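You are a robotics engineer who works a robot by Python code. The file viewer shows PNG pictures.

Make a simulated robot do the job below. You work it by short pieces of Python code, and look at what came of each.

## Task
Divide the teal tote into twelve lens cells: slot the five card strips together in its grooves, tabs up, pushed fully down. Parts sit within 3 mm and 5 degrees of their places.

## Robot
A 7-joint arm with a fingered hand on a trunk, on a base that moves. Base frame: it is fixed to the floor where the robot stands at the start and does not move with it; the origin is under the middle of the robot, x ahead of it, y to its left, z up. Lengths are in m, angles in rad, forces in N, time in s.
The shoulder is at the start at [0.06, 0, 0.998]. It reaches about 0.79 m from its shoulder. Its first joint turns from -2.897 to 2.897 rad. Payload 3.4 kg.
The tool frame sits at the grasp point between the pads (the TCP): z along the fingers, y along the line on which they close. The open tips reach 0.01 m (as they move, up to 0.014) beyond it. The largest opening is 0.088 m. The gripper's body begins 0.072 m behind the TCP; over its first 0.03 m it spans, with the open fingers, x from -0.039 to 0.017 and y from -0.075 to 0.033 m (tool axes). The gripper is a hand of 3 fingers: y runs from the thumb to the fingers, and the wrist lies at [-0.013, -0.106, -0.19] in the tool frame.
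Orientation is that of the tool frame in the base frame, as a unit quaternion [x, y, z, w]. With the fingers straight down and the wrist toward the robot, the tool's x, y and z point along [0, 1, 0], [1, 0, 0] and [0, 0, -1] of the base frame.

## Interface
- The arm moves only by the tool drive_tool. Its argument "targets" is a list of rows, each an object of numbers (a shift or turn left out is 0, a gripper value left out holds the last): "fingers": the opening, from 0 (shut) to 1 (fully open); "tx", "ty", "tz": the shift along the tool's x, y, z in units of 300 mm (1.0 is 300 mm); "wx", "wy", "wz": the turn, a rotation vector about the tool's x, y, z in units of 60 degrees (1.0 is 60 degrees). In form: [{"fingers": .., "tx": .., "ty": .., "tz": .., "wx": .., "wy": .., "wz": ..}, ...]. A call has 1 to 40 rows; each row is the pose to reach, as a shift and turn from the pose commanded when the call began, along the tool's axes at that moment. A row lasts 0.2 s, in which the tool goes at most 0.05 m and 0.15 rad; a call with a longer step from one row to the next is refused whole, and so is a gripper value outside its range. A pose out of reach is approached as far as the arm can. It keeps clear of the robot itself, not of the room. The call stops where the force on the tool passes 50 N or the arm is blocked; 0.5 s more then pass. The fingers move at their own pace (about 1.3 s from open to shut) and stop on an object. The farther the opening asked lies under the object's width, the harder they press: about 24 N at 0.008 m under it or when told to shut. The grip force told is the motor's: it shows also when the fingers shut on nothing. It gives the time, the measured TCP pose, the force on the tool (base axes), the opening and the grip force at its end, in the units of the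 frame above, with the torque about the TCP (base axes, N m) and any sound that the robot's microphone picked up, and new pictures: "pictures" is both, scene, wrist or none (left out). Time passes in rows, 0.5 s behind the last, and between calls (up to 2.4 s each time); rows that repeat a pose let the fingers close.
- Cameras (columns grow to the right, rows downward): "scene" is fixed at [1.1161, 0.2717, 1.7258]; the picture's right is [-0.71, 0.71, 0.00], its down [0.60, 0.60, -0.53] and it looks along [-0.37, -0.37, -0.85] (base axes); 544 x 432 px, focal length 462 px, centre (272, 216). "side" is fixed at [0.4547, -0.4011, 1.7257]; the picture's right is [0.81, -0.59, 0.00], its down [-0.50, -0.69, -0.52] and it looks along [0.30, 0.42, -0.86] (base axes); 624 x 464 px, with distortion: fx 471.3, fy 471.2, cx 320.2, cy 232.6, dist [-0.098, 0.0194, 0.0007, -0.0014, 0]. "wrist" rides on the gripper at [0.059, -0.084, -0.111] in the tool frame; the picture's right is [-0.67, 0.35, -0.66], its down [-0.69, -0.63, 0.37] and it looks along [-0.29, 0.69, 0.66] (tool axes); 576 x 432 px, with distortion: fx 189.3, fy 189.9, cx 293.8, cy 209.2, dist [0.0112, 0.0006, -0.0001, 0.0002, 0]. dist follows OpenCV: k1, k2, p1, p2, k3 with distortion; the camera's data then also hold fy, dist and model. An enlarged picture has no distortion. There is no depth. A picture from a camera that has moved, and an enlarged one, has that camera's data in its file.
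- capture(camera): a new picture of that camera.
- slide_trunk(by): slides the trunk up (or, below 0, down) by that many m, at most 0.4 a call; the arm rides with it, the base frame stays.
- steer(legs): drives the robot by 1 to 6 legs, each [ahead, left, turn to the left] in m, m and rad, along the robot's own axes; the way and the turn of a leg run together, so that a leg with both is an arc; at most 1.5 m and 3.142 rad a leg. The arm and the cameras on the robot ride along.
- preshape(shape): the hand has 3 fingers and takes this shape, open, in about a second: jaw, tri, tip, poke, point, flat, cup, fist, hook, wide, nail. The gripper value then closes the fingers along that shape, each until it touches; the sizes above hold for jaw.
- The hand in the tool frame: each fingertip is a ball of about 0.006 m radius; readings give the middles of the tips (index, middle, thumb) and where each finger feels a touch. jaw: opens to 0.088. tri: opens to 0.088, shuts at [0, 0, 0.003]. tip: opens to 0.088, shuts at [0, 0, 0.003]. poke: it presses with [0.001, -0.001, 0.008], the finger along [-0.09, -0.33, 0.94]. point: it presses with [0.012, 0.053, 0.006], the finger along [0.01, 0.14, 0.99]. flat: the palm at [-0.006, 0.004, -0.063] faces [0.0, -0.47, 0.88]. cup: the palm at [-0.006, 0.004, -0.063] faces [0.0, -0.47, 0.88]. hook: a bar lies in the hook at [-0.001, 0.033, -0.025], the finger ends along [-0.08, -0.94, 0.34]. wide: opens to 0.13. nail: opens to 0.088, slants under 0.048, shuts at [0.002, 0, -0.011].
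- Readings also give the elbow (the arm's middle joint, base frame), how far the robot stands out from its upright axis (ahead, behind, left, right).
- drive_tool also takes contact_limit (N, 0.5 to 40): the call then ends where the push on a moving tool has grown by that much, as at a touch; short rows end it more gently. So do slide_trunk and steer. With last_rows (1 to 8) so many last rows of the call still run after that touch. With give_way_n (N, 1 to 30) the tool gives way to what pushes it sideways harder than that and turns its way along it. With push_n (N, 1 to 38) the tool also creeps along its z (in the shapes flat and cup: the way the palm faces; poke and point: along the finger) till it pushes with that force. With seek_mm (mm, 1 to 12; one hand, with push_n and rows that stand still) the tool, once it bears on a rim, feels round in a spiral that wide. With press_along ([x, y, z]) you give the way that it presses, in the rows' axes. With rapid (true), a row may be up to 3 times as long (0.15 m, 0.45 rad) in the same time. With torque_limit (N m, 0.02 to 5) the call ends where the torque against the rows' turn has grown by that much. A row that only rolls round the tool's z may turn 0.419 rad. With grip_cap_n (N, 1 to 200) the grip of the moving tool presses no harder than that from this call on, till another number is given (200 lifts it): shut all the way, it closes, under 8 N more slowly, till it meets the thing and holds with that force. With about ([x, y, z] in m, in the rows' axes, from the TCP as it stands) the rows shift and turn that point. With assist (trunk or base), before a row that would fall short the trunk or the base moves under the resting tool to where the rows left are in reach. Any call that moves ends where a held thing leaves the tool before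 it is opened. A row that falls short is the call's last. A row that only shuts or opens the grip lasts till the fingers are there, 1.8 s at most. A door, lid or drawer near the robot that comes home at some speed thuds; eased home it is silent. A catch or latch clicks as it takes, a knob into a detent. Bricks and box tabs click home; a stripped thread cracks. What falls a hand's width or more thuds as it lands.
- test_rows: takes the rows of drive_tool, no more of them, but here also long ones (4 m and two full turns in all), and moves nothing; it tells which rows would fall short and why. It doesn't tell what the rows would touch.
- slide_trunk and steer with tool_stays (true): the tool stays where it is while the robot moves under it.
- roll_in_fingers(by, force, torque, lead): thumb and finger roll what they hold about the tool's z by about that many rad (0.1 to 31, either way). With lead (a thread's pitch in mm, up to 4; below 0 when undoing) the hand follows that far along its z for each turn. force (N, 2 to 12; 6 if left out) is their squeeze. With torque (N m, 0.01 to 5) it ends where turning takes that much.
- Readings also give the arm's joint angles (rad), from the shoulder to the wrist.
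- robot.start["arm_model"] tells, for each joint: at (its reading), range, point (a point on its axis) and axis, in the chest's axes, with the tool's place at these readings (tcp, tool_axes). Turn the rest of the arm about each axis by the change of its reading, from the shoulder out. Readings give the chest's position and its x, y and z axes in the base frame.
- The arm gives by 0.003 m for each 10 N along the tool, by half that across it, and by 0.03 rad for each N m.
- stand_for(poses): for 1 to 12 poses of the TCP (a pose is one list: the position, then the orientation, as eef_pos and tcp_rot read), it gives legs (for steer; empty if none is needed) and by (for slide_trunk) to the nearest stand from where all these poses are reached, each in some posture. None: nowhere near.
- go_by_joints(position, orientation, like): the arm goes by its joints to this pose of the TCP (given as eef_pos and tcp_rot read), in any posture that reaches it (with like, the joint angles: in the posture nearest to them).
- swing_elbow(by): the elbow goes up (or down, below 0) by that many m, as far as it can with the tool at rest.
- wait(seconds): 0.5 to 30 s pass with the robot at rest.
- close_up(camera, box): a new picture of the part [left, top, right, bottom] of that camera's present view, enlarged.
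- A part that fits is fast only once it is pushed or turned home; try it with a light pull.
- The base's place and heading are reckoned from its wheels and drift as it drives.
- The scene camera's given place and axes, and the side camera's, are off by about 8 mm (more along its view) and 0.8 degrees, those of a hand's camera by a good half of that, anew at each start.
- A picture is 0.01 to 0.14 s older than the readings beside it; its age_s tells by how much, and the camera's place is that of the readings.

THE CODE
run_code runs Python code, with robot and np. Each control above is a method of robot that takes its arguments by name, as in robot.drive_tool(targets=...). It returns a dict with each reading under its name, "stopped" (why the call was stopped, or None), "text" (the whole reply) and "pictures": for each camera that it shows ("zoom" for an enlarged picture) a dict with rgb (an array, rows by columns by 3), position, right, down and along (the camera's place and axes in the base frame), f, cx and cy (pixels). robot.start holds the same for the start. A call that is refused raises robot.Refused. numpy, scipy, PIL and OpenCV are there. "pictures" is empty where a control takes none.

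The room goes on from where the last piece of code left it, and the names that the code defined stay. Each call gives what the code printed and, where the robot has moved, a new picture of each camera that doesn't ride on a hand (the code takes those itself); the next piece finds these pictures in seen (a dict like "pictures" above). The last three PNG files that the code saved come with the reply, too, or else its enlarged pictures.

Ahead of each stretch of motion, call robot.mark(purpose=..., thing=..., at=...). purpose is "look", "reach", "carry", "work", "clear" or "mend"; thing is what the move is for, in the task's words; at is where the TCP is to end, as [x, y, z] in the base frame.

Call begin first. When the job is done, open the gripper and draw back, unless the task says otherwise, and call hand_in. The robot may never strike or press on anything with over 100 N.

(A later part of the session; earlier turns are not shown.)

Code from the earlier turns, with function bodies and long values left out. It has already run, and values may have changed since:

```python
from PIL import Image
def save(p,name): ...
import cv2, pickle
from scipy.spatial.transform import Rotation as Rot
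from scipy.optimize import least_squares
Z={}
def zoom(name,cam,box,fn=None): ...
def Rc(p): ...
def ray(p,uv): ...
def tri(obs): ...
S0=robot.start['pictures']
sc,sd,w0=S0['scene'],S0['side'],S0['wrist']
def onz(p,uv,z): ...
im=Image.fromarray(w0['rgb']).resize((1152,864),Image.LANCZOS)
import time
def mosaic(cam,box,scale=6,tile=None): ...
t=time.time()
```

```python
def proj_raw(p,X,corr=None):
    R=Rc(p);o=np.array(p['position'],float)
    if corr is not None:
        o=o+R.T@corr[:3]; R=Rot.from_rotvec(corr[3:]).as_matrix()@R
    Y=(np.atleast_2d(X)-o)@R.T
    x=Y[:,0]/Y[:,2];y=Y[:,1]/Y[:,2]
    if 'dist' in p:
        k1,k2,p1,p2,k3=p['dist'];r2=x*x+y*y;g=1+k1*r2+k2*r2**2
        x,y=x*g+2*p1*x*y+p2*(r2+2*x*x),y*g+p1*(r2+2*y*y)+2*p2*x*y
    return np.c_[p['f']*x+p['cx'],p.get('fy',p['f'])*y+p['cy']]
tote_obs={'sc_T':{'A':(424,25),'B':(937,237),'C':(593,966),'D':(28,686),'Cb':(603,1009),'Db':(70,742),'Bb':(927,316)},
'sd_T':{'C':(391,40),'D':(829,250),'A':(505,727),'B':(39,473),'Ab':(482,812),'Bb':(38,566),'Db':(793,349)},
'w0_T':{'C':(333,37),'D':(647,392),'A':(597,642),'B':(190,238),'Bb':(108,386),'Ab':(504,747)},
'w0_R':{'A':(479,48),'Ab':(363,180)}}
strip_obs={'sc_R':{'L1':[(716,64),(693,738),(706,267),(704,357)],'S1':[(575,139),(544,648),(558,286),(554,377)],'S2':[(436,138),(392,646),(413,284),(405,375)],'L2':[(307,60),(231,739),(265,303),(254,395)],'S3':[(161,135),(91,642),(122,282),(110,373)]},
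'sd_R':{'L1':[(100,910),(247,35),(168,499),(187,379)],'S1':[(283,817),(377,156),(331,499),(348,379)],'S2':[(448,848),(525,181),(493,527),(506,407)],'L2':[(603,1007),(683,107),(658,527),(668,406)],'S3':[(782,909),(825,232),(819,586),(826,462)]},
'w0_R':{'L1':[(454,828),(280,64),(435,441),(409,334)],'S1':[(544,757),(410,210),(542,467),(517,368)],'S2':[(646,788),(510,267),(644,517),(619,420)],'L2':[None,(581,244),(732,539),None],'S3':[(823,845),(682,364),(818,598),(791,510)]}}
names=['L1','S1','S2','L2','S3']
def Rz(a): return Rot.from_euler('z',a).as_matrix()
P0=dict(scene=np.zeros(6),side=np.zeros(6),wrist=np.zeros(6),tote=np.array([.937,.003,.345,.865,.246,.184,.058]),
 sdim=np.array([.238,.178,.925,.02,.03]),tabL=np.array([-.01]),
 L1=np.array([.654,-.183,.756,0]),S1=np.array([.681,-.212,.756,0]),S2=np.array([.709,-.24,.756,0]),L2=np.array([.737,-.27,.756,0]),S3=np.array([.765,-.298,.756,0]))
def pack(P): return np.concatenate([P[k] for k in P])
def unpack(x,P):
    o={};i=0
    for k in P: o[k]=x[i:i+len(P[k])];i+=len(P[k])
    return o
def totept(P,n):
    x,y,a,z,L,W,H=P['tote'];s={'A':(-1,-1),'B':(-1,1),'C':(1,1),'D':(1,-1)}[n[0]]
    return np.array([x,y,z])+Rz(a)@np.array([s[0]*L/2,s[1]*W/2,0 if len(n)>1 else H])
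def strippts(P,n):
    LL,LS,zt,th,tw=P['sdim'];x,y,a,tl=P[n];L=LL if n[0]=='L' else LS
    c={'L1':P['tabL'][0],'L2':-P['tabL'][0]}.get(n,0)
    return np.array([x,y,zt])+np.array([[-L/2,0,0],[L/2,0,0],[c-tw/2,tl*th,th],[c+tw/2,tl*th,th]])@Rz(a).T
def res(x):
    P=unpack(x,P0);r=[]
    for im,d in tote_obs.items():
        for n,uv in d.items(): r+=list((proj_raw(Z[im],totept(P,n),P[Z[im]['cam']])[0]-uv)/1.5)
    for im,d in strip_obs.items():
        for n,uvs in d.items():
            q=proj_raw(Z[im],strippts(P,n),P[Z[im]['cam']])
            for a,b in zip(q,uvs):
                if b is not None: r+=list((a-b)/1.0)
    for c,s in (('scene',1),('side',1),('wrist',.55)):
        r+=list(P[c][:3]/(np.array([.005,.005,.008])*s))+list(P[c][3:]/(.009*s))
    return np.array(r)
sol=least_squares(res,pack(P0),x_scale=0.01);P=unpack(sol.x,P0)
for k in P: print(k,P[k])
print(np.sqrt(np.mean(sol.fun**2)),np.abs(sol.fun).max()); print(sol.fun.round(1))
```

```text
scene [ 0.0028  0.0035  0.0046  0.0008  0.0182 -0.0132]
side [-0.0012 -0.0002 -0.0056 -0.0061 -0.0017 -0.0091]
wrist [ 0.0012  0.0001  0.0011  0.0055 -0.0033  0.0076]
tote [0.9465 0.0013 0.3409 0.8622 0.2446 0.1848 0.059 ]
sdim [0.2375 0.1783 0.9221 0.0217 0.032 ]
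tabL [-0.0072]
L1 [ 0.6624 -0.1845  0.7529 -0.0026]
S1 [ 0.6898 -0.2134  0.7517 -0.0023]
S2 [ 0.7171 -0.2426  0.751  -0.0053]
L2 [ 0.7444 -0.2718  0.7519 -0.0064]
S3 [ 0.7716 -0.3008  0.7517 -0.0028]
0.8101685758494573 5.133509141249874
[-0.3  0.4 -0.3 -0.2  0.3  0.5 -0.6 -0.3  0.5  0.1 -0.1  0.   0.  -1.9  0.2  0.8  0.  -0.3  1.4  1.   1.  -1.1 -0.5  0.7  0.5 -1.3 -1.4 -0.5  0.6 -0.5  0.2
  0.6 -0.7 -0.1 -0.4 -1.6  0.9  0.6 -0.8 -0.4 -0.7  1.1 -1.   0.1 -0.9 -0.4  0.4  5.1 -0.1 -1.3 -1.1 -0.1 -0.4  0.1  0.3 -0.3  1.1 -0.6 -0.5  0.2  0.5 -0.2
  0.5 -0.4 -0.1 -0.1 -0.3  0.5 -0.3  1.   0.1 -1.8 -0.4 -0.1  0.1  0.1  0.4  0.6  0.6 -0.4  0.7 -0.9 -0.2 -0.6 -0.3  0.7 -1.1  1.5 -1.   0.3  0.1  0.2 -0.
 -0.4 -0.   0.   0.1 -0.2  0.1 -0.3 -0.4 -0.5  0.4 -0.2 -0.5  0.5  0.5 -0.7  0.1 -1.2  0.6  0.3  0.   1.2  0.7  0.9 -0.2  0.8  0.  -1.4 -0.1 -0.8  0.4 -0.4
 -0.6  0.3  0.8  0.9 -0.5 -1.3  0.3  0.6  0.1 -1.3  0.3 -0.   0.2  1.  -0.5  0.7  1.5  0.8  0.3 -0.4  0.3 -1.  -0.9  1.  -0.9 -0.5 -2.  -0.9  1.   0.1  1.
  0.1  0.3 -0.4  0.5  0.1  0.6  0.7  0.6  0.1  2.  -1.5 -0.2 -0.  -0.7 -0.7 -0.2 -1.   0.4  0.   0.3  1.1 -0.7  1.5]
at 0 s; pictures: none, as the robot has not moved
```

```python
strip_obs['sc_R']['L1'][3]=None
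sol=least_squares(res,pack(P0),x_scale=0.01);P=unpack(sol.x,P0)
for k in P: print(k,P[k])
def rectify(p,corr,O,ex,ey,xr,yr,ppm=4):
    xs=np.arange(xr[0]*ppm,xr[1]*ppm)/ppm/1000; ys=np.arange(yr[1]*ppm,yr[0]*ppm,-1)/ppm/1000
    X=O+xs[None,:,None]*ex+ys[:,None,None]*ey
    uv=proj_raw(p,X.reshape(-1,3),corr).reshape(len(ys),len(xs),2).astype(np.float32)
    return cv2.remap(p['rgb'].astype(np.uint8),uv[...,0],uv[...,1],cv2.INTER_CUBIC)
def ticks(im,xr,yr,ppm,step=10):
    im=im.copy()
    for x in range(int(np.ceil(xr[0]/step))*step,xr[1],step):
        c=int((x-xr[0])*ppm); cv2.line(im,(c,0),(c,8),(255,0,0),1)
        if x%(2*step)==0: cv2.putText(im,str(x),(c-10,20),0,0.35,(255,0,0),1)
    for y in range(int(np.ceil(yr[0]/step))*step,yr[1],step):
        c=int((yr[1]-y)*ppm); cv2.line(im,(0,c),(8,c),(255,0,0),1)
        if y%(2*step)==0: cv2.putText(im,str(y),(10,c+4),0,0.35,(255,0,0),1)
    return im
x,y,a,z,L,W,H=P['tote'];Rt=Rz(a)
for im,fn in (('sc_T','a.png'),('sd_T','b.png')):
    r=rectify(Z[im],P[Z[im]['cam']],np.array([x,y,z+H]),Rt[:,0],Rt[:,1],(-130,130),(-100,100),5)
    Image.fromarray(ticks(r,(-130,130),(-100,100),5)).save(fn)
rows=[]
for n,im in (('L1','w0_R'),('S1','w0_R'),('L2','w0_R'),('S3','sd_R'),('S3','sc_R')):
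    x,y,a,_=P[n];R=Rz(a)
    r=rectify(Z[im],P[Z[im]['cam']],np.array([x,y,P['sdim'][2]])+R[:,1]*0.0015,R[:,0],np.array([0,0,1.]),(-130,130),(-62,26),4)
    rows.append(ticks(r,(-130,130),(-62,26),4))
Image.fromarray(np.vstack(rows[:4])).save('c.png')
```

```text
scene [ 0.003   0.0035  0.0045  0.0009  0.0183 -0.0134]
side [-0.0011  0.     -0.0055 -0.0064 -0.0016 -0.0093]
wrist [ 0.0012  0.0001  0.0012  0.0055 -0.0032  0.0075]
tote [0.9466 0.0013 0.3408 0.8621 0.2447 0.1849 0.059 ]
sdim [0.2375 0.1783 0.922  0.0217 0.032 ]
tabL [-0.0072]
L1 [ 0.6624 -0.1844  0.7527 -0.0059]
S1 [ 0.6898 -0.2134  0.7516 -0.0024]
S2 [ 0.7171 -0.2426  0.7509 -0.0054]
L2 [ 0.7444 -0.2718  0.7517 -0.0065]
S3 [ 0.7717 -0.3008  0.7516 -0.0029]
at 0 s; pictures: a.png, b.png, c.png
```

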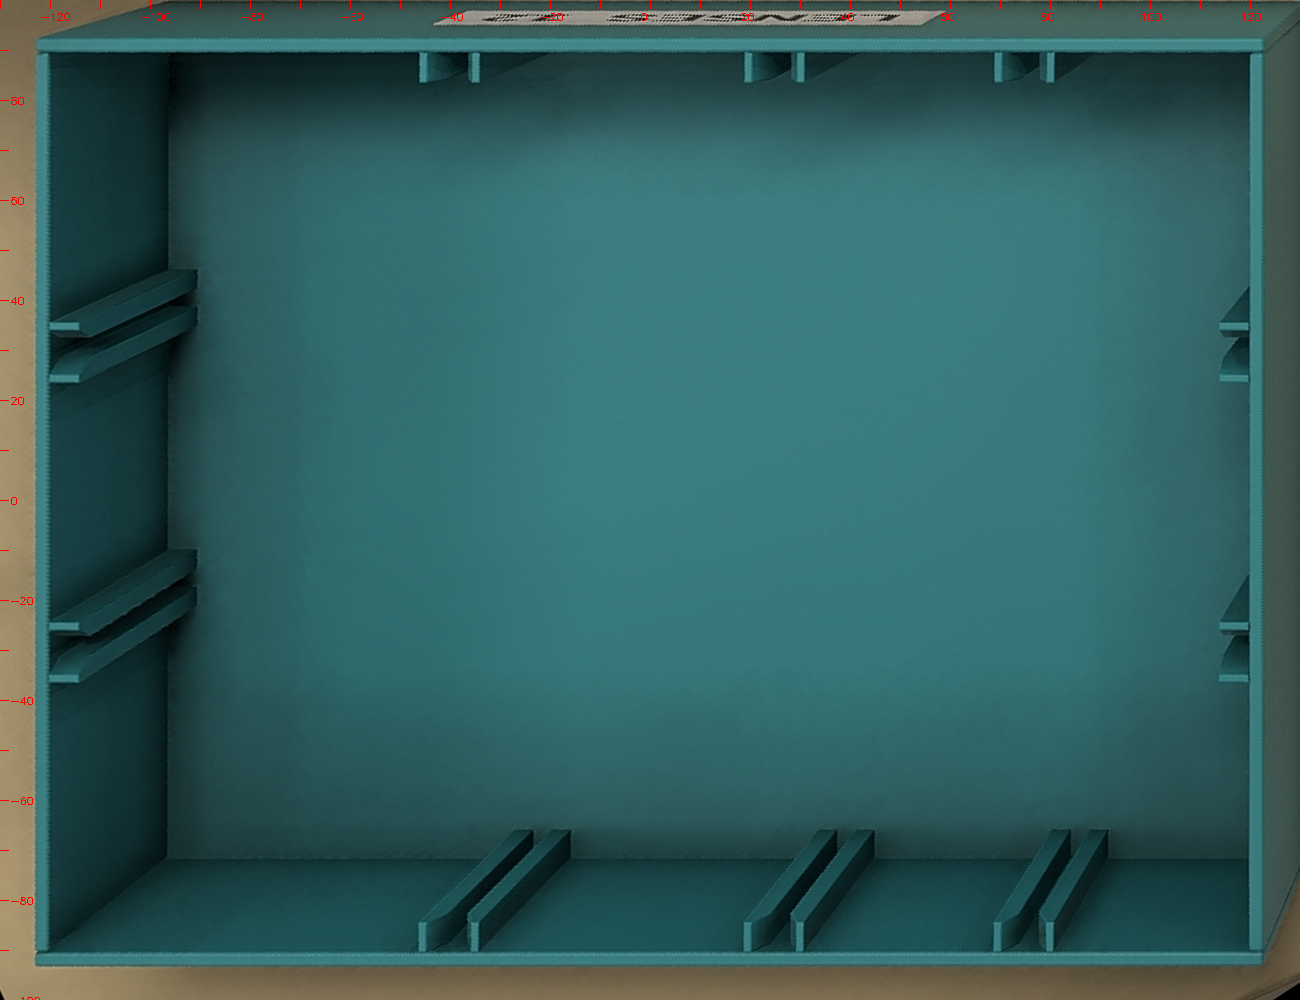

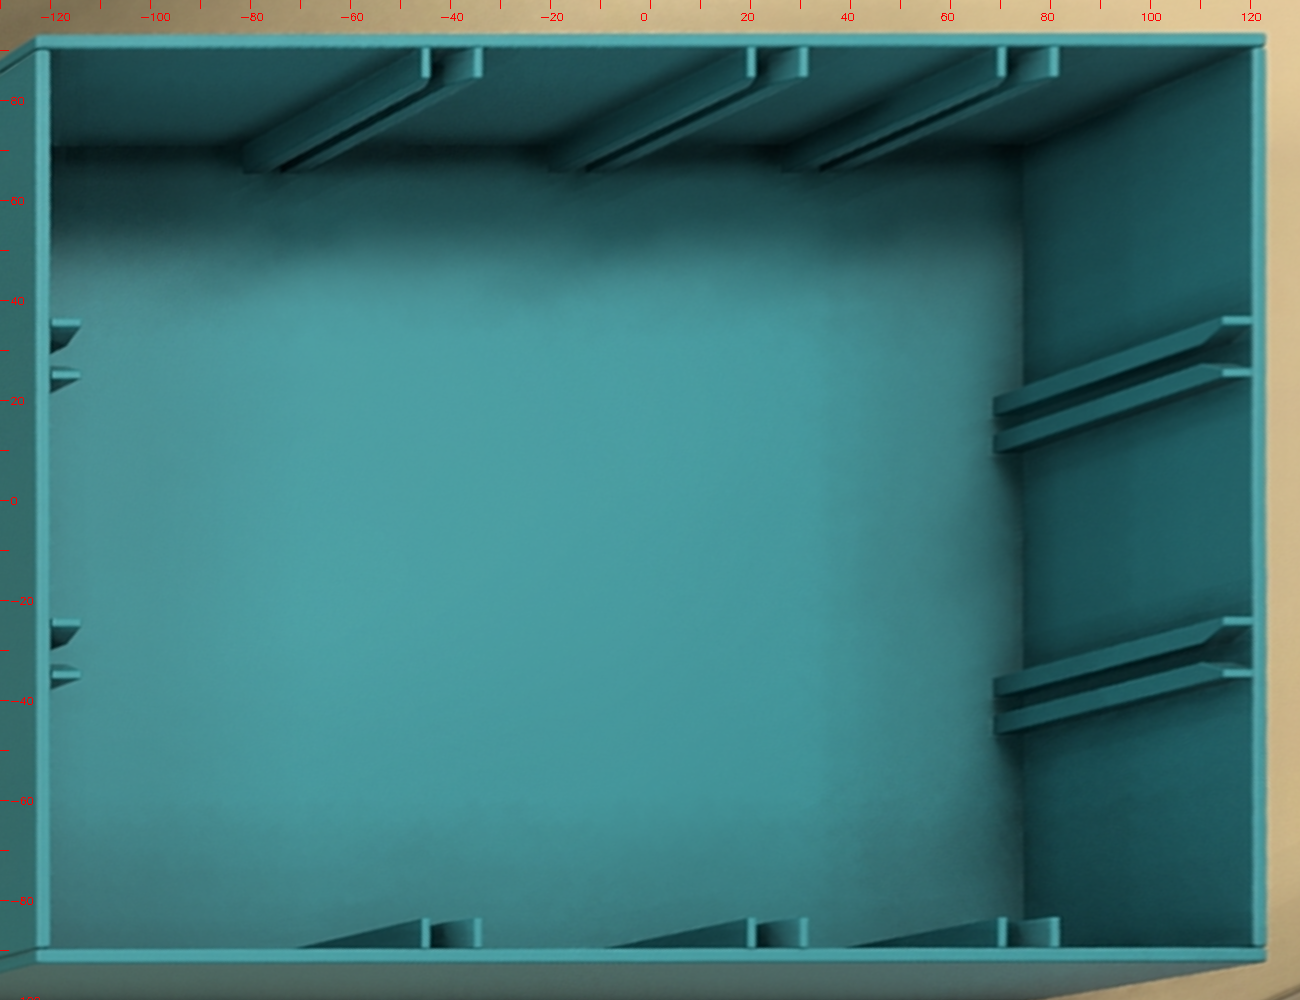

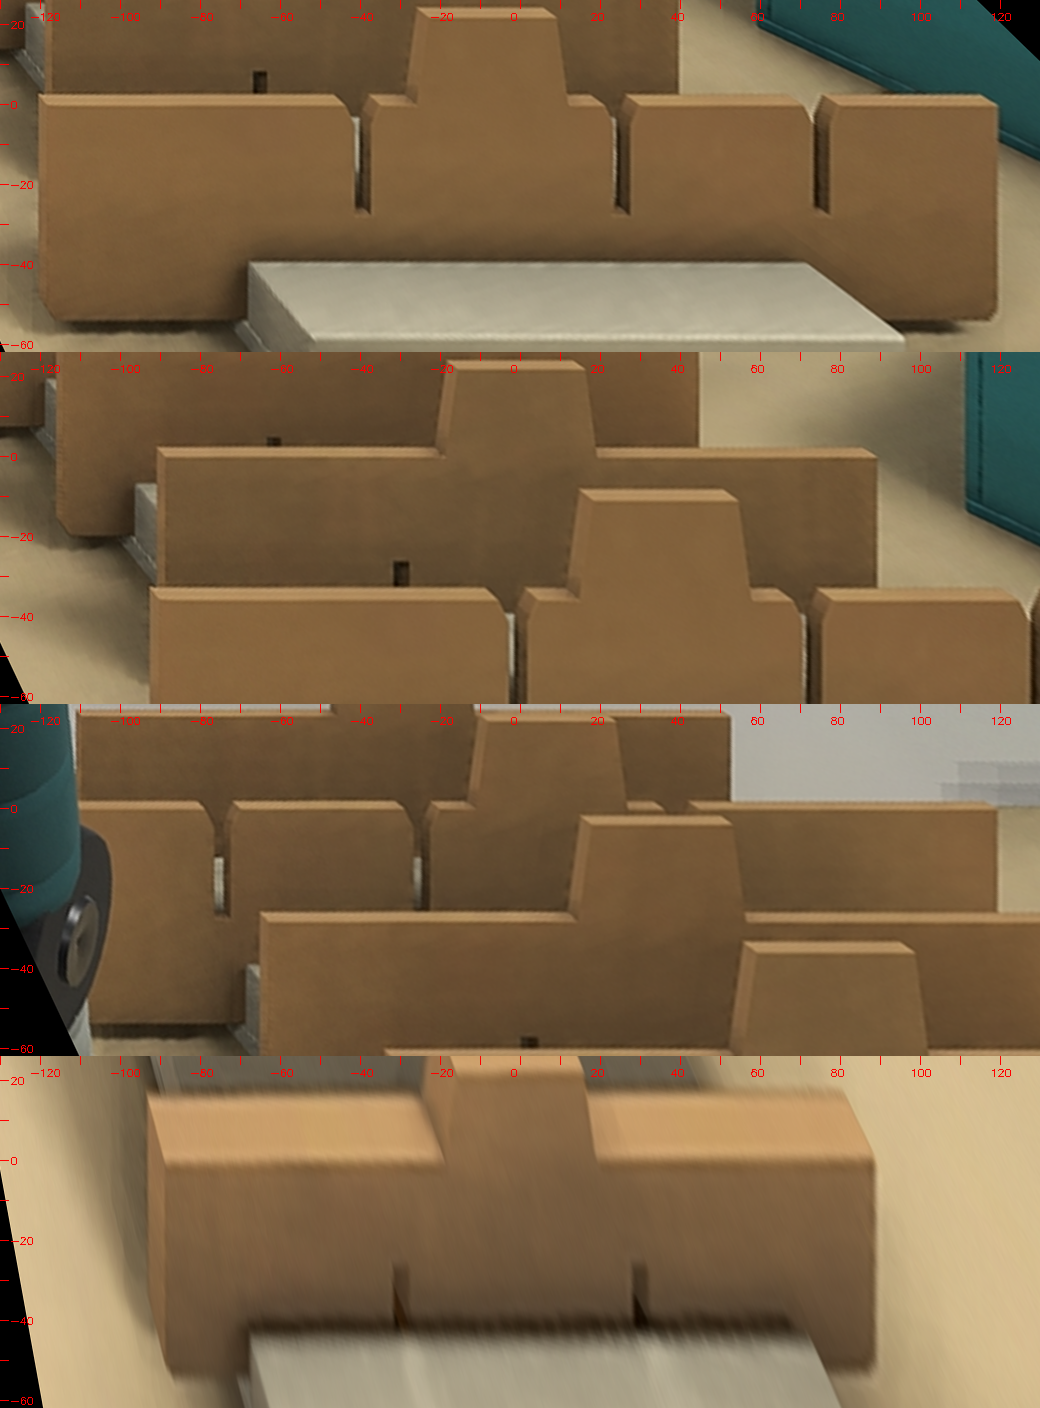

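```python
Z['sc_rob']=zoom('sc_rob','scene',[400,0,544,280],'a.png')
Z['sd_rob']=zoom('sd_rob','side',[0,310,200,464],'b.png')
Z['w_leg']=zoom('w_leg','wrist',[0,220,320,432],'c.png')
for k in ('sc_rob','sd_rob','w_leg'): print(k,Z[k]['rgb'].shape,Z[k]['f'],Z[k]['cx'],Z[k]['cy'])
def Rtool(yaw,tilt=0.,lean=0.):
    # yaw: heading of tool y in base; tilt about tool y; lean about tool x
    y=np.array([np.cos(yaw),np.sin(yaw),0]);z=np.array([0,0,-1.]);x=np.cross(y,z)
    return np.c_[x,y,z]@Rot.from_euler('y',tilt).as_matrix()@Rot.from_euler('x',lean).as_matrix()
def quat(R): return Rot.from_matrix(R).as_quat()
tx,ty,ta=P['tote'][:3]
def T2W(a,b,z): return np.array([tx,ty,0])+Rz(ta)@np.array([a,b,0])+[0,0,z]
poses=[]
for n in ('L1','S3'):
    poses.append(list(P[n][:2])+[0.935]+list(quat(Rtool(P[n][2]-np.pi/2))))
for b in (-.03,.03): poses.append(list(T2W(-.0075,b,.935))+list(quat(Rtool(ta-np.pi/2))))
for a in (-.04,.075): poses.append(list(T2W(a,0,.935))+list(quat(Rtool(ta))))
poses=[[float(v) for v in p] for p in poses]
r=robot.stand_for(poses=poses);print(r['text'])
r=robot.stand_for(poses=poses+[[float(v) for v in list(T2W(-.0075,.03,.935))+list(quat(Rtool(ta+np.pi/2)))]]);print(r['text'])
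```

```text
sc_rob (432, 544, 3) 713.1 124.3 333.3
sd_rob (458, 624, 3) 1280.7 928.7 -212.1
w_leg (435, 576, 3) 349.4 527.5 28.8
legs: [[0.45, 0.15, 0.0]]
by: -0.1
legs: [[0.525, 0.15, 0.0], [0.0, 0.0, -0.524]]
by: -0.1
at 0 s; pictures: scene, side, a.png, b.png, c.png
```

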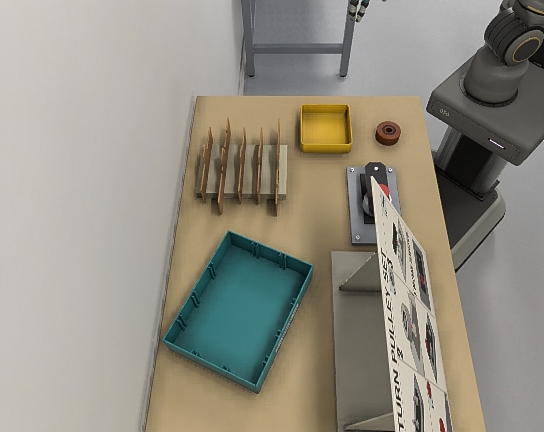

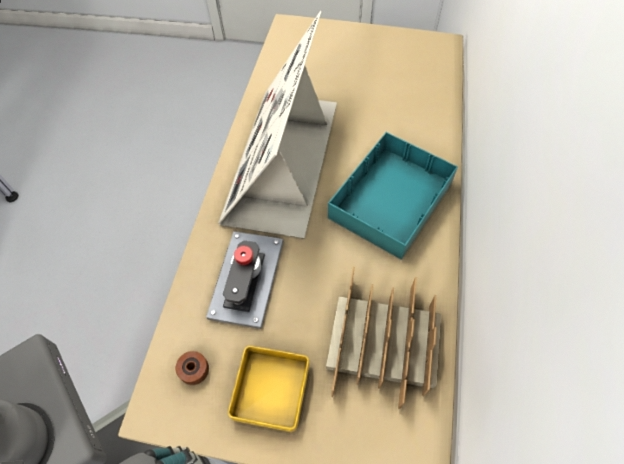

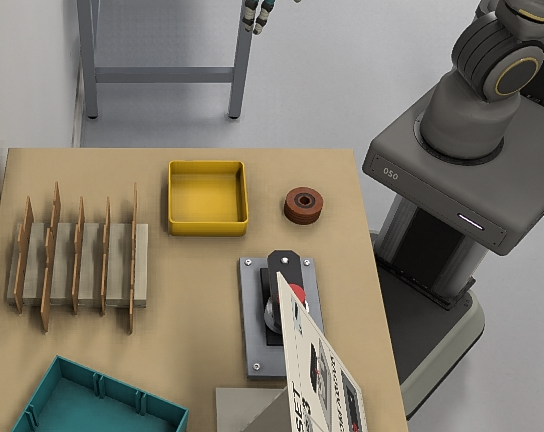

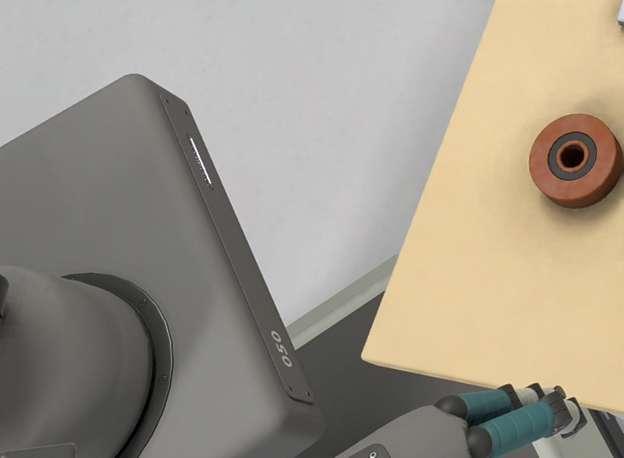

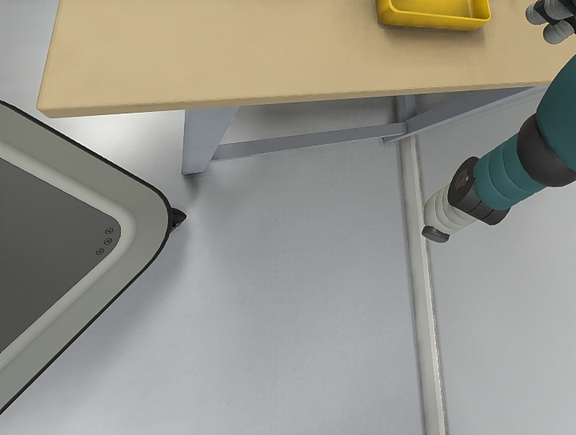

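```python
def cray(p,uv,PP=None):
    PP=PP or P
    corr=PP[p['cam']];R=Rc(p);o=np.array(p['position'],float)+R.T@corr[:3];R2=Rot.from_rotvec(corr[3:]).as_matrix()@R
    _,d=ray(p,uv); return o,R2.T@(R@d)
def ctri(obs):
    A=np.zeros((3,3));b=np.zeros(3);rs=[]
    for p,uv in obs:
        o,d=cray(p,uv);M=np.eye(3)-np.outer(d,d);A+=M;b+=M@o;rs.append((o,M))
    X=np.linalg.solve(A,b); return X,np.array([np.linalg.norm(M@(X-o)) for o,M in rs])
def conz(p,uv,z):
    o,d=cray(p,uv); return o+d*(z-o[2])/d[2]
sc['cam']='scene';sd['cam']='side';w0['cam']='wrist'
a,b,c=Z['sc_rob'],Z['sd_rob'],Z['w_leg']
print('050',ctri([(a,(391,174)),(b,(280,347))]))
print('led',ctri([(a,(470,220)),(b,(201,162))]))
print('chest top FL',ctri([(a,(512,228)),(b,(137,78))]))
print('table corner',ctri([(a,(353,150)),(b,(362,356)),(c,(38,107))]))
print('poster top near',ctri([(sc,(372,176)),(sd,(278.5,153))]))
print('poster top far',conz(sd,(320.5,12),1.125))
print('poster bottom near',conz(sd,(221,222),.864))
print('red knob',ctri([(sd,(243,254.5)),(w0,(192.5,43))]))
print('front leg foot',conz(c,(190,174),0),'back leg/cross',conz(c,(405,128),0.2),conz(c,(218,152),0.2))
print('other bench feet',conz(a,(92,117),0),conz(a,(235,117),0))
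for uv in [(421,96),(196,96),(146,431),(483,431)]: print(uv,conz(sc,uv,0.862))
for uv in [(119,435),(275,15),(464,35),(452,463)]: print(uv,conz(sd,uv,0.862))
for z in (.1,.2,.25,.3): print(z,'base corner',conz(c,(170,215),z),conz(a,(484,325),z))
Z['w_leg2']=zoom('w_leg2','wrist',[90,225,320,320],'a.png')
Z['sc_b']=zoom('sc_b','scene',[220,0,400,100],'b.png')
Z['sc_c']=zoom('sc_c','scene',[410,40,544,200],'c.png')
```

```text
050 (array([ 0.175 , -0.0386,  0.8026]), array([0.0001, 0.0001]))
led (array([0.176 , 0.1137, 0.8046]), array([0.0007, 0.0007]))
chest top FL (array([0.1733, 0.1775, 0.8374]), array([0.0039, 0.0039]))
table corner (array([ 0.231 , -0.0963,  0.8591]), array([0.0011, 0.0005, 0.0007]))
poster top near (array([0.7041, 0.0658, 1.1283]), array([0.0024, 0.0024]))
poster top far [1.0054 0.3518 1.125 ]
poster bottom near [0.6051 0.1783 0.864 ]
red knob (array([0.5883, 0.0372, 0.9411]), array([0.0004, 0.0004]))
front leg foot [ 0.2952 -0.1392  0.    ] back leg/cross [ 0.6077 -0.4439  0.2   ] [ 0.3346 -0.1528  0.2   ]
other bench feet [-0.1618 -1.2139  0.    ] [-0.5043 -0.8526  0.    ]
(421, 96) [ 0.2281 -0.0955  0.862 ]
(196, 96) [ 0.6298 -0.5176  0.862 ]
(146, 431) [1.2073 0.0359 0.862 ]
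(483, 431) [0.8061 0.4401 0.862 ]
(119, 435) [ 0.233  -0.0986  0.862 ]
(275, 15) [1.1229 0.7516 0.862 ]
(464, 35) [1.5289 0.3336 0.862 ]
(452, 463) [ 0.6733 -0.4761  0.862 ]
0.1 base corner [ 0.2182 -0.1767  0.1   ] [-0.2526  0.208   0.1   ]
0.2 base corner [ 0.2183 -0.1781  0.2   ] [-0.1682  0.2121  0.2   ]
0.25 base corner [ 0.2184 -0.1789  0.25  ] [-0.126   0.2141  0.25  ]
0.3 base corner [ 0.2184 -0.1796  0.3   ] [-0.0838  0.2162  0.3   ]
at 0 s; pictures: a.png, b.png, c.png
```

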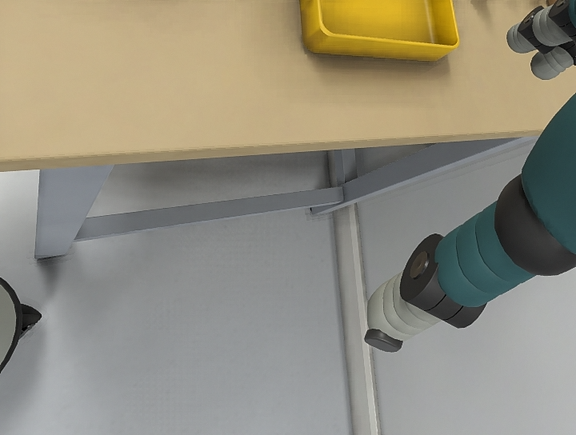

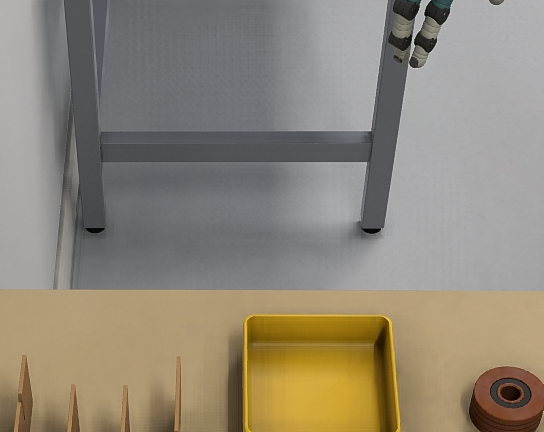

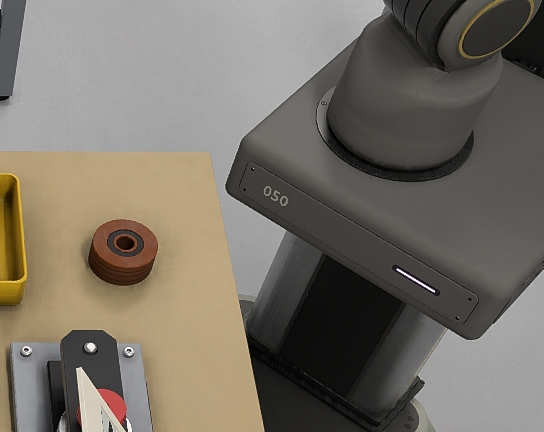

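```python
def conplane(p,uv,n,dd):
    o,d=cray(p,uv); n=np.array(n,float); return o+d*(dd-o@n)/(d@n)
a=Z['sc_c']
for uv in [(226,190),(472,338),(243,138),(492,295),(245,190),(457,317),(252,169),(471,299)]: print(uv,conplane(a,uv,[1,0,0],.175))
def uv_(X): X=np.array(X); return np.array([(X[0]+X[1])/2**.5,(X[0]-X[1])/2**.5,X[2]])
def xy_(u,v,z=0): return np.array([(u+v)/2**.5,(u-v)/2**.5,z])
c=Z['w_leg2']
for uv in [(36,258),(68,254)]: print('foot',uv_(conz(c,uv,0.02)))
for z in (.4,.6,.75): print('leg at table edge occl',z,uv_(conz(c,(40,170),z)),uv_(conz(c,(112,165),z)))
print('back',uv_(conz(c,(310,210),0.02)))
print('column',[conz(a,uv,.3) for uv in [(250,345),(405,420),(425,385)]])
AM=robot.start['arm_model']; q0=np.array(AM['at']); PT=np.array(AM['point']); AX=np.array(AM['axis']); AX/=np.linalg.norm(AX,axis=1)[:,None]; RG=np.array(AM['range'])
TCP0=np.array(AM['tcp']); R0=np.array(AM['tool_axes']).T
def rod(a,t):
    K=np.array([[0,-a[2],a[1]],[a[2],0,-a[0]],[-a[1],a[0],0]]); return np.eye(3)+np.sin(t)*K+(1-np.cos(t))*K@K
def fk(q):
    R=np.eye(3);t=np.zeros(3);pts=[];axs=[]
    for i in range(7):
        pts.append(R@PT[i]+t);axs.append(R@AX[i])
        Ri=rod(AX[i],q[i]-q0[i]); t=R@(PT[i]-Ri@PT[i])+t; R=R@Ri
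    return R@TCP0+t,R@R0,np.array(pts),np.array(axs)
p,R,pts,axs=fk(np.zeros(7)); print(p,R,pts,axs,sep='\n')
```

```text
(226, 190) [ 0.175  -0.0897  0.7757]
(472, 338) [0.175  0.1868 0.7761]
(243, 138) [ 0.175  -0.0915  0.8451]
(492, 295) [0.175  0.1799 0.8328]
(245, 190) [ 0.175  -0.0709  0.7889]
(457, 317) [0.175  0.1653 0.7889]
(252, 169) [ 0.175  -0.0718  0.8171]
(471, 299) [0.175  0.1669 0.8163]
foot [0.1113 0.2943 0.02  ]
foot [0.1086 0.3336 0.02  ]
leg at table edge occl 0.4 [0.1802 0.2925 0.4   ] [0.1786 0.3581 0.4   ]
leg at table edge occl 0.6 [0.1392 0.2921 0.6   ] [0.138  0.3411 0.6   ]
leg at table edge occl 0.75 [0.1084 0.2918 0.75  ] [0.1075 0.3283 0.75  ]
back [0.1104 0.7473 0.02  ]
column [array([-0.0725, -0.0742,  0.3   ]), array([-0.1103,  0.1495,  0.3   ]), array([-0.1807,  0.1382,  0.3   ])]
[0.0911 0.0123 0.7866]
[[-0.0001 -0.7981  0.6025]
 [ 1.     -0.0003 -0.0003]
 [ 0.0004  0.6025  0.7981]]
[[ 0.0606 -0.0002 -0.1532]
 [ 0.0608 -0.0002  0.0003]
 [ 0.0608 -0.0002  0.0784]
 [ 0.0952 -0.0003  0.2607]
 [ 0.0611 -0.0003  0.3601]
 [ 0.0613 -0.0004  0.5713]
 [ 0.0613 -0.0004  0.6413]]
[[-0.0008  0.0002 -1.    ]
 [ 0.      1.      0.0002]
 [ 0.0008 -0.0002  1.    ]
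 [ 0.      1.      0.0003]
 [ 0.0008 -0.0004  1.    ]
 [ 0.      1.      0.0003]
 [ 0.0009 -0.0003  1.    ]]
at 0 s; pictures: none, as the robot has not moved
```

```python
pz,Rt0,_,_=fk(np.zeros(7)); U_,_,V_=np.linalg.svd(Rt0); Rt0=U_@V_
dW=np.array([0.0298,0.0127,0.2153]); Wt=-Rt0.T@dW; print(Wt)
Ry=lambda a: np.array([[np.cos(a),0,np.sin(a)],[0,1,0],[-np.sin(a),0,np.cos(a)]])
Rz=lambda a: np.array([[np.cos(a),-np.sin(a),0],[np.sin(a),np.cos(a),0],[0,0,1]])
e_=np.array([0.0344,0,0.2604]);f_=np.array([-0.0341,0,0.3106]);Le=np.linalg.norm(e_);Lf=np.linalg.norm(f_)
a0=np.arctan2(e_[0],e_[2])-np.arctan2(f_[0],f_[2])
wrap=lambda a:(a+np.pi)%(2*np.pi)-np.pi
def ik(p,R,S,hd,psi,flip=1,sflip=1):
    """S shoulder (world), hd heading, psi swivel (0 = elbow up, + = to the left). returns q, elbow, wrist"""
    W=p+R@Wt; Rb=Rz(hd); w=Rb.T@(W-S); d=np.linalg.norm(w)
    c=(d*d-Le*Le-Lf*Lf)/(2*Le*Lf)
    if c>=1: return None
    q4=np.arccos(max(c,-1))+a0
    wl=e_+Ry(q4)@f_; n=w/d; up=np.array([0,0,1.])-n*n[2]; up/=np.linalg.norm(up); lf=np.cross(up,n)
    m=np.cos(psi)*up+np.sin(psi)*lf
    nl=wl/d; ml=e_-nl*(e_@nl); ml/=np.linalg.norm(ml)
    R3=np.c_[n,m,np.cross(n,m)]@np.c_[nl,ml,np.cross(nl,ml)].T
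    q2=sflip*np.arccos(np.clip(R3[2,2],-1,1)); q1=-np.arctan2(sflip*R3[1,2],sflip*R3[0,2]); q3=np.arctan2(sflip*R3[2,1],-sflip*R3[2,0])
    M=(R3@Ry(q4)).T@Rb.T@R@Rt0.T
    q6=flip*np.arccos(np.clip(M[2,2],-1,1)); q5=np.arctan2(flip*M[1,2],flip*M[0,2]); q7=np.arctan2(flip*M[2,1],-flip*M[2,0])
    return np.array([q1,q2,q3,q4,q5,q6,q7]),S+Rb@R3@e_,W
def segpts(a,b,n=12): return a+np.linspace(0,1,n)[:,None]*(b-a)
def dposter(X):
    u=(X[:,0]+X[:,1])/2**.5;v=(X[:,0]-X[:,1])/2**.5;z=X[:,2]
    a=np.array([.302,.864]);b=np.array([.457,1.128]);t=np.clip(((v-a[0])*(b-a)[0]+(z-a[1])*(b-a)[1])/((b-a)@(b-a)),0,1)
    du=np.maximum(0,np.maximum(.545-u,u-.965))
    return np.sqrt(du**2+(v-a[0]-t*(b-a)[0])**2+(z-a[1]-t*(b-a)[1])**2)
VW=.805
def clear(p,R,S,E,W):
    out=[]
    for X,r in ((segpts(S,E),.055),(segpts(E,W,16),.045),(segpts(W,p+R@np.array([-.013,-.03,-.09]),5),.045),((p+R@np.array([.059,-.084,-.111]))[None],.03)):
        out.append((dposter(X).min()-r,VW-((X[:,0]-X[:,1])/2**.5).max()-r))
    return np.min(out,axis=0)
def jm(q): return np.minimum(q-RG[:,0],RG[:,1]-q)
ZG=0.936
def rackp(n,z=ZG):
    x,y,a,_=P[n]; c={'L1':-.0075,'L2':.0075}.get(n,0); return np.array([x+c*np.cos(a),y+c*np.sin(a),z])
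ra=0.7517
jobs={'L1':(rackp('L1'),ra-np.pi/2,T2W(-.0075,-.03,ZG-.002),ta-np.pi/2),
'L2':(rackp('L2'),ra-np.pi/2,T2W(-.0075,.03,ZG-.002),ta+np.pi/2),
'L1b':(rackp('L1'),ra-np.pi/2,T2W(-.0075,.03,ZG-.002),ta-np.pi/2),
'S1':(rackp('S1'),ra-np.pi/2,T2W(.075,0,ZG-.002),ta),
'S2':(rackp('S2'),ra-np.pi/2,T2W(.025,0,ZG-.002),ta),
'S3':(rackp('S3'),ra-np.pi/2,T2W(-.04,0,ZG-.002),ta)}
def best(p,yaw,tilt,S,hd,psis=np.radians([-45,-30,-15,0,15,30,45])):
    bb=(-9,)
    for psi in psis:
        R=Rtool(yaw,tilt);s=9;inf=None
        for dz in (0,.08):
            r=ik(p+[0,0,dz],R,S,hd,psi)
            if r is None: return (-9,)
            q,E,W=r;c=clear(p+[0,0,dz],R,S,E,W);d=np.linalg.norm(W-S)
            sc_=min(c[0],c[1],(.575-d)*1.5,jm(q)[[0,1,2,4,5,6]].min()/4)
            if sc_<s: s=sc_;inf=(round(np.degrees(psi)),c.round(3),round(d,3),q.round(2))
        if s>bb[0]: bb=(round(s,3),)+inf
    return bb
def evalstand(u,v,z,hd,js=None,verbose=True):
    S=xy_(u,v,z);tot={}
    for n in js or jobs:
        pa,ya,pb,yb=jobs[n];bb=(-10,)
        for t in range(-40,41,10):
            A=best(pa,ya,np.radians(t),S,hd);B=best(pb,yb,np.radians(t),S,hd);s=min(A[0],B[0])-abs(t)*1e-4
            if s>bb[0]: bb=(round(s,3),t,A,B)
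        tot[n]=bb[0]
        if verbose: print(n,bb)
    return tot
for st in [(.42,.17,1.117,-np.pi/4),(.47,.125,1.117,np.pi/4),(.42,.10,1.117,-np.pi/4),(.42,.15,.92,-np.pi/4)]:
    print(st);evalstand(*st)
```

```text
[-0.0128 -0.1059 -0.1898]
(0.42, 0.17, 1.117, -0.7853981633974483)
L1 (np.float64(0.022), 0, (np.float64(0.134), -45, array([0.134, 0.192]), np.float64(0.349), array([ 1.55,  0.75,  1.52,  2.09, -1.26,  0.6 ,  0.67])), (np.float64(0.022), -15, array([0.022, 0.1  ]), np.float64(0.497), array([-0.34,  0.88,  0.34,  1.3 , -1.09,  0.91,  1.64])))
L2 (np.float64(0.06), -40, (np.float64(0.07), -45, array([0.114, 0.07 ]), np.float64(0.449), array([ 0.6 ,  1.04,  0.96,  1.6 , -2.  ,  1.12,  0.97])), (np.float64(0.064), -45, array([0.077, 0.075]), np.float64(0.528), array([ 0.21,  1.22,  0.85,  1.06,  0.12,  1.22, -2.75])))
L1b (np.float64(0.005), -10, (np.float64(0.118), -45, array([0.118, 0.191]), np.float64(0.342), array([ 1.49,  0.75,  1.55,  2.12, -1.49,  0.74,  0.83])), (np.float64(0.006), -30, array([0.006, 0.148]), np.float64(0.498), array([-0.29,  0.96,  0.66,  1.29, -1.3 ,  1.26,  1.69])))
S1 (np.float64(0.025), -10, (np.float64(0.133), 0, array([0.133, 0.151]), np.float64(0.379), array([ 0.16,  0.25, -0.  ,  1.95, -0.22,  0.28,  0.  ])), (np.float64(0.026), -15, array([0.026, 0.075]), np.float64(0.521), array([-0.28,  0.97,  0.32,  1.12,  0.11,  0.48, -0.88])))
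S2 (np.float64(0.053), 10, (np.float64(0.112), 30, array([0.131, 0.112]), np.float64(0.421), array([-0.33,  0.77, -0.8 ,  1.75,  1.57,  0.71, -1.3 ])), (np.float64(0.054), -45, array([0.054, 0.068]), np.float64(0.529), array([ 0.13,  1.17,  0.87,  1.05, -0.25,  0.79, -0.74])))
S3 (np.float64(0.032), 0, (np.float64(0.032), 45, array([0.075, 0.032]), np.float64(0.492), array([-0.37,  1.06, -0.94,  1.34,  1.44,  0.7 , -0.97])), (np.float64(0.072), -45, array([0.072, 0.11 ]), np.float64(0.461), array([ 0.42,  1.01,  0.99,  1.53, -0.48,  0.54, -0.65])))
(0.47, 0.125, 1.117, 0.7853981633974483)
L1 (np.float64(0.011), 0, (np.float64(0.134), 0, array([0.134, 0.192]), np.float64(0.406), array([ 1.96,  0.34,  0.  ,  1.82,  0.54,  0.42, -0.79])), (np.float64(0.011), -15, array([0.011, 0.1  ]), np.float64(0.513), array([ 1.33,  0.94,  0.33,  1.18, -1.05,  0.85,  1.48])))
L2 (np.float64(0.01), -40, (np.float64(0.07), -45, array([0.092, 0.07 ]), np.float64(0.493), array([ 2.14,  1.13,  0.9 ,  1.33, -1.97,  0.99,  0.79])), (np.float64(0.014), -45, array([0.035, 0.075]), np.float64(0.566), array([ 1.71,  1.25,  0.83,  0.6 ,  0.12,  1.6 , -2.68])))
L1b (np.float64(-0.002), -10, (np.float64(0.118), 0, array([0.118, 0.191]), np.float64(0.396), array([ 1.87,  0.31,  0.  ,  1.87,  0.09,  0.3 , -0.41])), (np.float64(-0.001), -15, array([-0.001,  0.148]), np.float64(0.505), array([ 1.21,  0.91,  0.34,  1.24, -1.08,  1.06,  1.51])))
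S1 (np.float64(0.007), -20, (np.float64(0.113), -15, array([0.113, 0.151]), np.float64(0.417), array([ 2.12,  0.64,  0.45,  1.77, -1.49,  0.38,  0.97])), (np.float64(0.009), -15, array([0.009, 0.089]), np.float64(0.52), array([ 1.37,  0.98,  0.32,  1.12,  0.01,  0.38, -0.96])))
S2 (np.float64(0.018), -10, (np.float64(0.111), 0, array([0.128, 0.111]), np.float64(0.462), array([ 1.81,  0.72,  0.  ,  1.52, -0.05,  0.24, -0.23])), (np.float64(0.019), -15, array([0.019, 0.096]), np.float64(0.509), array([ 1.5 ,  0.92,  0.33,  1.22,  0.3 ,  0.52, -1.2 ])))
S3 (np.float64(0.031), -10, (np.float64(0.032), -45, array([0.15 , 0.032]), np.float64(0.54), array([ 2.16,  1.2 ,  0.86,  0.94, -1.18,  0.68,  0.28])), (np.float64(0.033), -45, array([0.033, 0.124]), np.float64(0.469), array([ 2.05,  1.02,  0.98,  1.48, -0.6 ,  0.49, -0.73])))
(0.42, 0.1, 1.117, -0.7853981633974483)
L1 (np.float64(-0.008), 10, (np.float64(0.153), -45, array([0.153, 0.192]), np.float64(0.421), array([ 1.24,  0.82,  1.25,  1.75, -0.88,  0.55,  0.36])), (np.float64(-0.007), -15, array([-0.007,  0.107]), np.float64(0.532), array([-0.3 ,  1.03,  0.31,  1.02, -1.  ,  0.76,  1.52])))
L2 (-9.0, 0, (np.float64(0.071), 45, array([0.118, 0.072]), np.float64(0.527), array([-0.3 ,  1.02, -0.96,  1.06,  1.17,  0.84, -0.65])), (-9,))
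L1b (np.float64(-0.013), 0, (np.float64(0.134), -45, array([0.134, 0.192]), np.float64(0.414), array([ 1.21,  0.8 ,  1.29,  1.78, -1.19,  0.64,  0.58])), (np.float64(-0.013), -15, array([-0.013,  0.155]), np.float64(0.525), array([-0.41,  0.99,  0.32,  1.09, -1.03,  0.97,  1.56])))
S1 (np.float64(-0.025), -30, (np.float64(0.099), -45, array([0.099, 0.15 ]), np.float64(0.436), array([ 0.73,  0.99,  1.01,  1.67, -1.91,  0.97,  0.99])), (np.float64(-0.022), 0, array([-0.022,  0.103]), np.float64(0.545), array([-0.49,  1.1 ,  0.  ,  0.9 ,  0.1 ,  0.34, -0.89])))
S2 (np.float64(-0.005), -20, (np.float64(0.111), -45, array([0.139, 0.111]), np.float64(0.475), array([ 0.68,  1.04,  0.96,  1.44, -1.69,  0.8 ,  0.83])), (np.float64(-0.003), -15, array([-0.003,  0.111]), np.float64(0.525), array([-0.22,  1.  ,  0.31,  1.08,  0.  ,  0.4 , -0.95])))
S3 (np.float64(0.016), -10, (np.float64(0.017), -45, array([0.159, 0.032]), np.float64(0.564), array([ 0.38,  1.17,  0.86,  0.64, -1.05,  0.9 ,  0.17])), (np.float64(0.031), -45, array([0.031, 0.124]), np.float64(0.504), array([ 0.27,  1.1 ,  0.92,  1.25, -0.6 ,  0.55, -0.69])))
(0.42, 0.15, 0.92, -0.7853981633974483)
L1 (np.float64(-0.013), 40, (np.float64(0.15), -45, array([0.15 , 0.194]), np.float64(0.43), array([ 1.59,  0.73,  1.41,  1.7 ,  0.09,  0.79, -0.2 ])), (np.float64(-0.009), -45, array([-0.009,  0.124]), np.float64(0.48), array([ 0.52,  0.68,  1.4 ,  1.41, -1.26,  0.85,  1.73])))
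L2 (-9.0, 0, (np.float64(0.036), 45, array([0.078, 0.072]), np.float64(0.551), array([-0.28,  0.75, -1.09,  0.83,  0.94,  1.24, -0.44])), (-9,))
L1b (np.float64(-0.036), 40, (np.float64(0.15), -45, array([0.15 , 0.194]), np.float64(0.43), array([ 1.59,  0.73,  1.41,  1.7 ,  0.09,  0.79, -0.2 ])), (np.float64(-0.032), -45, array([-0.032,  0.178]), np.float64(0.411), array([ 0.62,  0.72,  1.49,  1.8 , -1.61,  0.82,  2.17])))
S1 (np.float64(-0.042), -40, (np.float64(0.08), -45, array([0.08, 0.15]), np.float64(0.461), array([ 1.  ,  0.64,  1.58,  1.53, -1.52,  1.37,  0.41])), (np.float64(-0.038), 0, array([-0.038,  0.115]), np.float64(0.514), array([-0.59,  0.6 , -0.  ,  1.17, -0.29,  0.48, -0.58])))
S2 (np.float64(-0.026), -30, (np.float64(0.109), -45, array([0.115, 0.11 ]), np.float64(0.502), array([ 0.82,  0.66,  1.37,  1.26, -1.35,  1.28,  0.32])), (np.float64(-0.023), -45, array([-0.023,  0.124]), np.float64(0.531), array([ 0.12,  0.72,  1.18,  1.03, -0.91,  0.96, -0.44])))
S3 (np.float64(-0.01), -30, (np.float64(0.005), 45, array([0.055, 0.031]), np.float64(0.571), array([-0.23,  0.91, -0.91,  0.47,  0.37,  1.17, -0.29])), (np.float64(-0.007), -45, array([-0.007,  0.152]), np.float64(0.45), array([ 0.6 ,  0.71,  1.42,  1.59, -1.07,  0.71, -0.25])))
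at 0 s; pictures: none, as the robot has not moved
```

```python
print('caster',uv_(conz(sd,(12,196),0.03)))
print('plate corners',[uv_(conz(sd,q,0.872)) for q in [(207.5,317),(262,327),(283,239),(234,232)]])
print('fixture body',uv_(ctri([(sd,(235,290)),(w0,(192,78.5))])[0]), uv_(conz(sd,(224,296),.93)),uv_(conz(sd,(230,262),.915)))
print('pulley',uv_(ctri([(sc,(389,130)),(sd,(191,366)),(w0,(152,151))])[0]))
def rrect_dist(pt,c,hd,x0,x1,y0,y1,r):
    q=Rz(hd).T@(pt-c); cx=(x0+x1)/2;cy=(y0+y1)/2
    d=np.abs(q[:2]-[cx,cy])-[(x1-x0)/2-r,(y1-y0)/2-r]
    return np.linalg.norm(np.maximum(d,0))+min(d.max(),0)-r
legp=[xy_(.15,.293),xy_(.11,.293),xy_(.15,.333)]
obst=[xy_(u,.318) for u in np.arange(.55,.9,.02)]+[xy_(u,.355) for u in np.arange(.35,.5,.02)]+[xy_(.23+.03*np.cos(t),.338+.03*np.sin(t)) for t in np.arange(0,6.3,.5)]
for hdeg in (-75,-60,-45,-30,-15,0):
    hd=np.radians(hdeg)
    for v in (.15,.17,.19):
        for u in np.arange(.3,.55,.005):
            c=xy_(u,v)-Rz(hd)@[.0608,0,0]
            if min(rrect_dist(p,c,hd,-.245,.245,-.237,.237,.05) for p in legp)>.025: break
        ch=min(rrect_dist(p,c,hd,-.2,.177,-.093,.187,.01) for p in obst)
        t=evalstand(u,v,1.115,hd,js=['L1','L2','S1'],verbose=False)
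        print(hdeg,v,round(u,3),'chest gap',round(ch,3),t)
```

```text
caster [ 1.0493 -1.0054  0.03  ]
plate corners [array([0.3321, 0.335 , 0.872 ]), array([0.3287, 0.4441, 0.872 ]), array([0.527 , 0.4466, 0.872 ]), array([0.5285, 0.3391, 0.872 ])]
fixture body [0.3743 0.3883 0.924 ] [0.3569 0.3725 0.93  ] [0.4353 0.3615 0.915 ]
pulley [0.2303 0.3342 0.8864]
-75 0.15 0.325 chest gap 0.015 {'L1': np.float64(0.008), 'L2': -9.0, 'S1': np.float64(-0.029)}
-75 0.17 0.36 chest gap -0.001 {'L1': np.float64(0.011), 'L2': np.float64(0.041), 'S1': np.float64(0.009)}
-75 0.19 0.39 chest gap -0.018 {'L1': np.float64(0.025), 'L2': np.float64(0.066), 'S1': np.float64(0.036)}
-60 0.15 0.41 chest gap 0.01 {'L1': np.float64(0.011), 'L2': np.float64(0.032), 'S1': np.float64(0.007)}
-60 0.17 0.43 chest gap -0.009 {'L1': np.float64(0.023), 'L2': np.float64(0.057), 'S1': np.float64(0.027)}
-60 0.19 0.44 chest gap -0.026 {'L1': np.float64(0.032), 'L2': np.float64(0.059), 'S1': np.float64(0.04)}
-45 0.15 0.415 chest gap 0.052 {'L1': np.float64(0.012), 'L2': np.float64(0.033), 'S1': np.float64(0.009)}
-45 0.17 0.415 chest gap 0.032 {'L1': np.float64(0.021), 'L2': np.float64(0.062), 'S1': np.float64(0.023)}
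-45 0.19 0.415 chest gap 0.012 {'L1': np.float64(0.029), 'L2': np.float64(0.06), 'S1': np.float64(0.039)}
-30 0.15 0.385 chest gap 0.073 {'L1': np.float64(0.008), 'L2': np.float64(0.023), 'S1': np.float64(0.001)}
-30 0.17 0.39 chest gap 0.052 {'L1': np.float64(0.016), 'L2': np.float64(0.054), 'S1': np.float64(0.016)}
-30 0.19 0.395 chest gap 0.032 {'L1': np.float64(0.026), 'L2': np.float64(0.066), 'S1': np.float64(0.037)}
-15 0.15 0.37 chest gap 0.062 {'L1': np.float64(0.005), 'L2': np.float64(0.017), 'S1': np.float64(-0.005)}
-15 0.17 0.385 chest gap 0.042 {'L1': np.float64(0.015), 'L2': np.float64(0.052), 'S1': np.float64(0.015)}
-15 0.19 0.395 chest gap 0.022 {'L1': np.float64(0.026), 'L2': np.float64(0.066), 'S1': np.float64(0.037)}
0 0.15 0.38 chest gap 0.062 {'L1': np.float64(0.007), 'L2': np.float64(0.021), 'S1': np.float64(-0.001)}
0 0.17 0.4 chest gap 0.042 {'L1': np.float64(0.018), 'L2': np.float64(0.057), 'S1': np.float64(0.02)}
0 0.19 0.42 chest gap 0.022 {'L1': np.float64(0.03), 'L2': np.float64(0.059), 'S1': np.float64(0.039)}
at 0 s; pictures: none, as the robot has not moved
```

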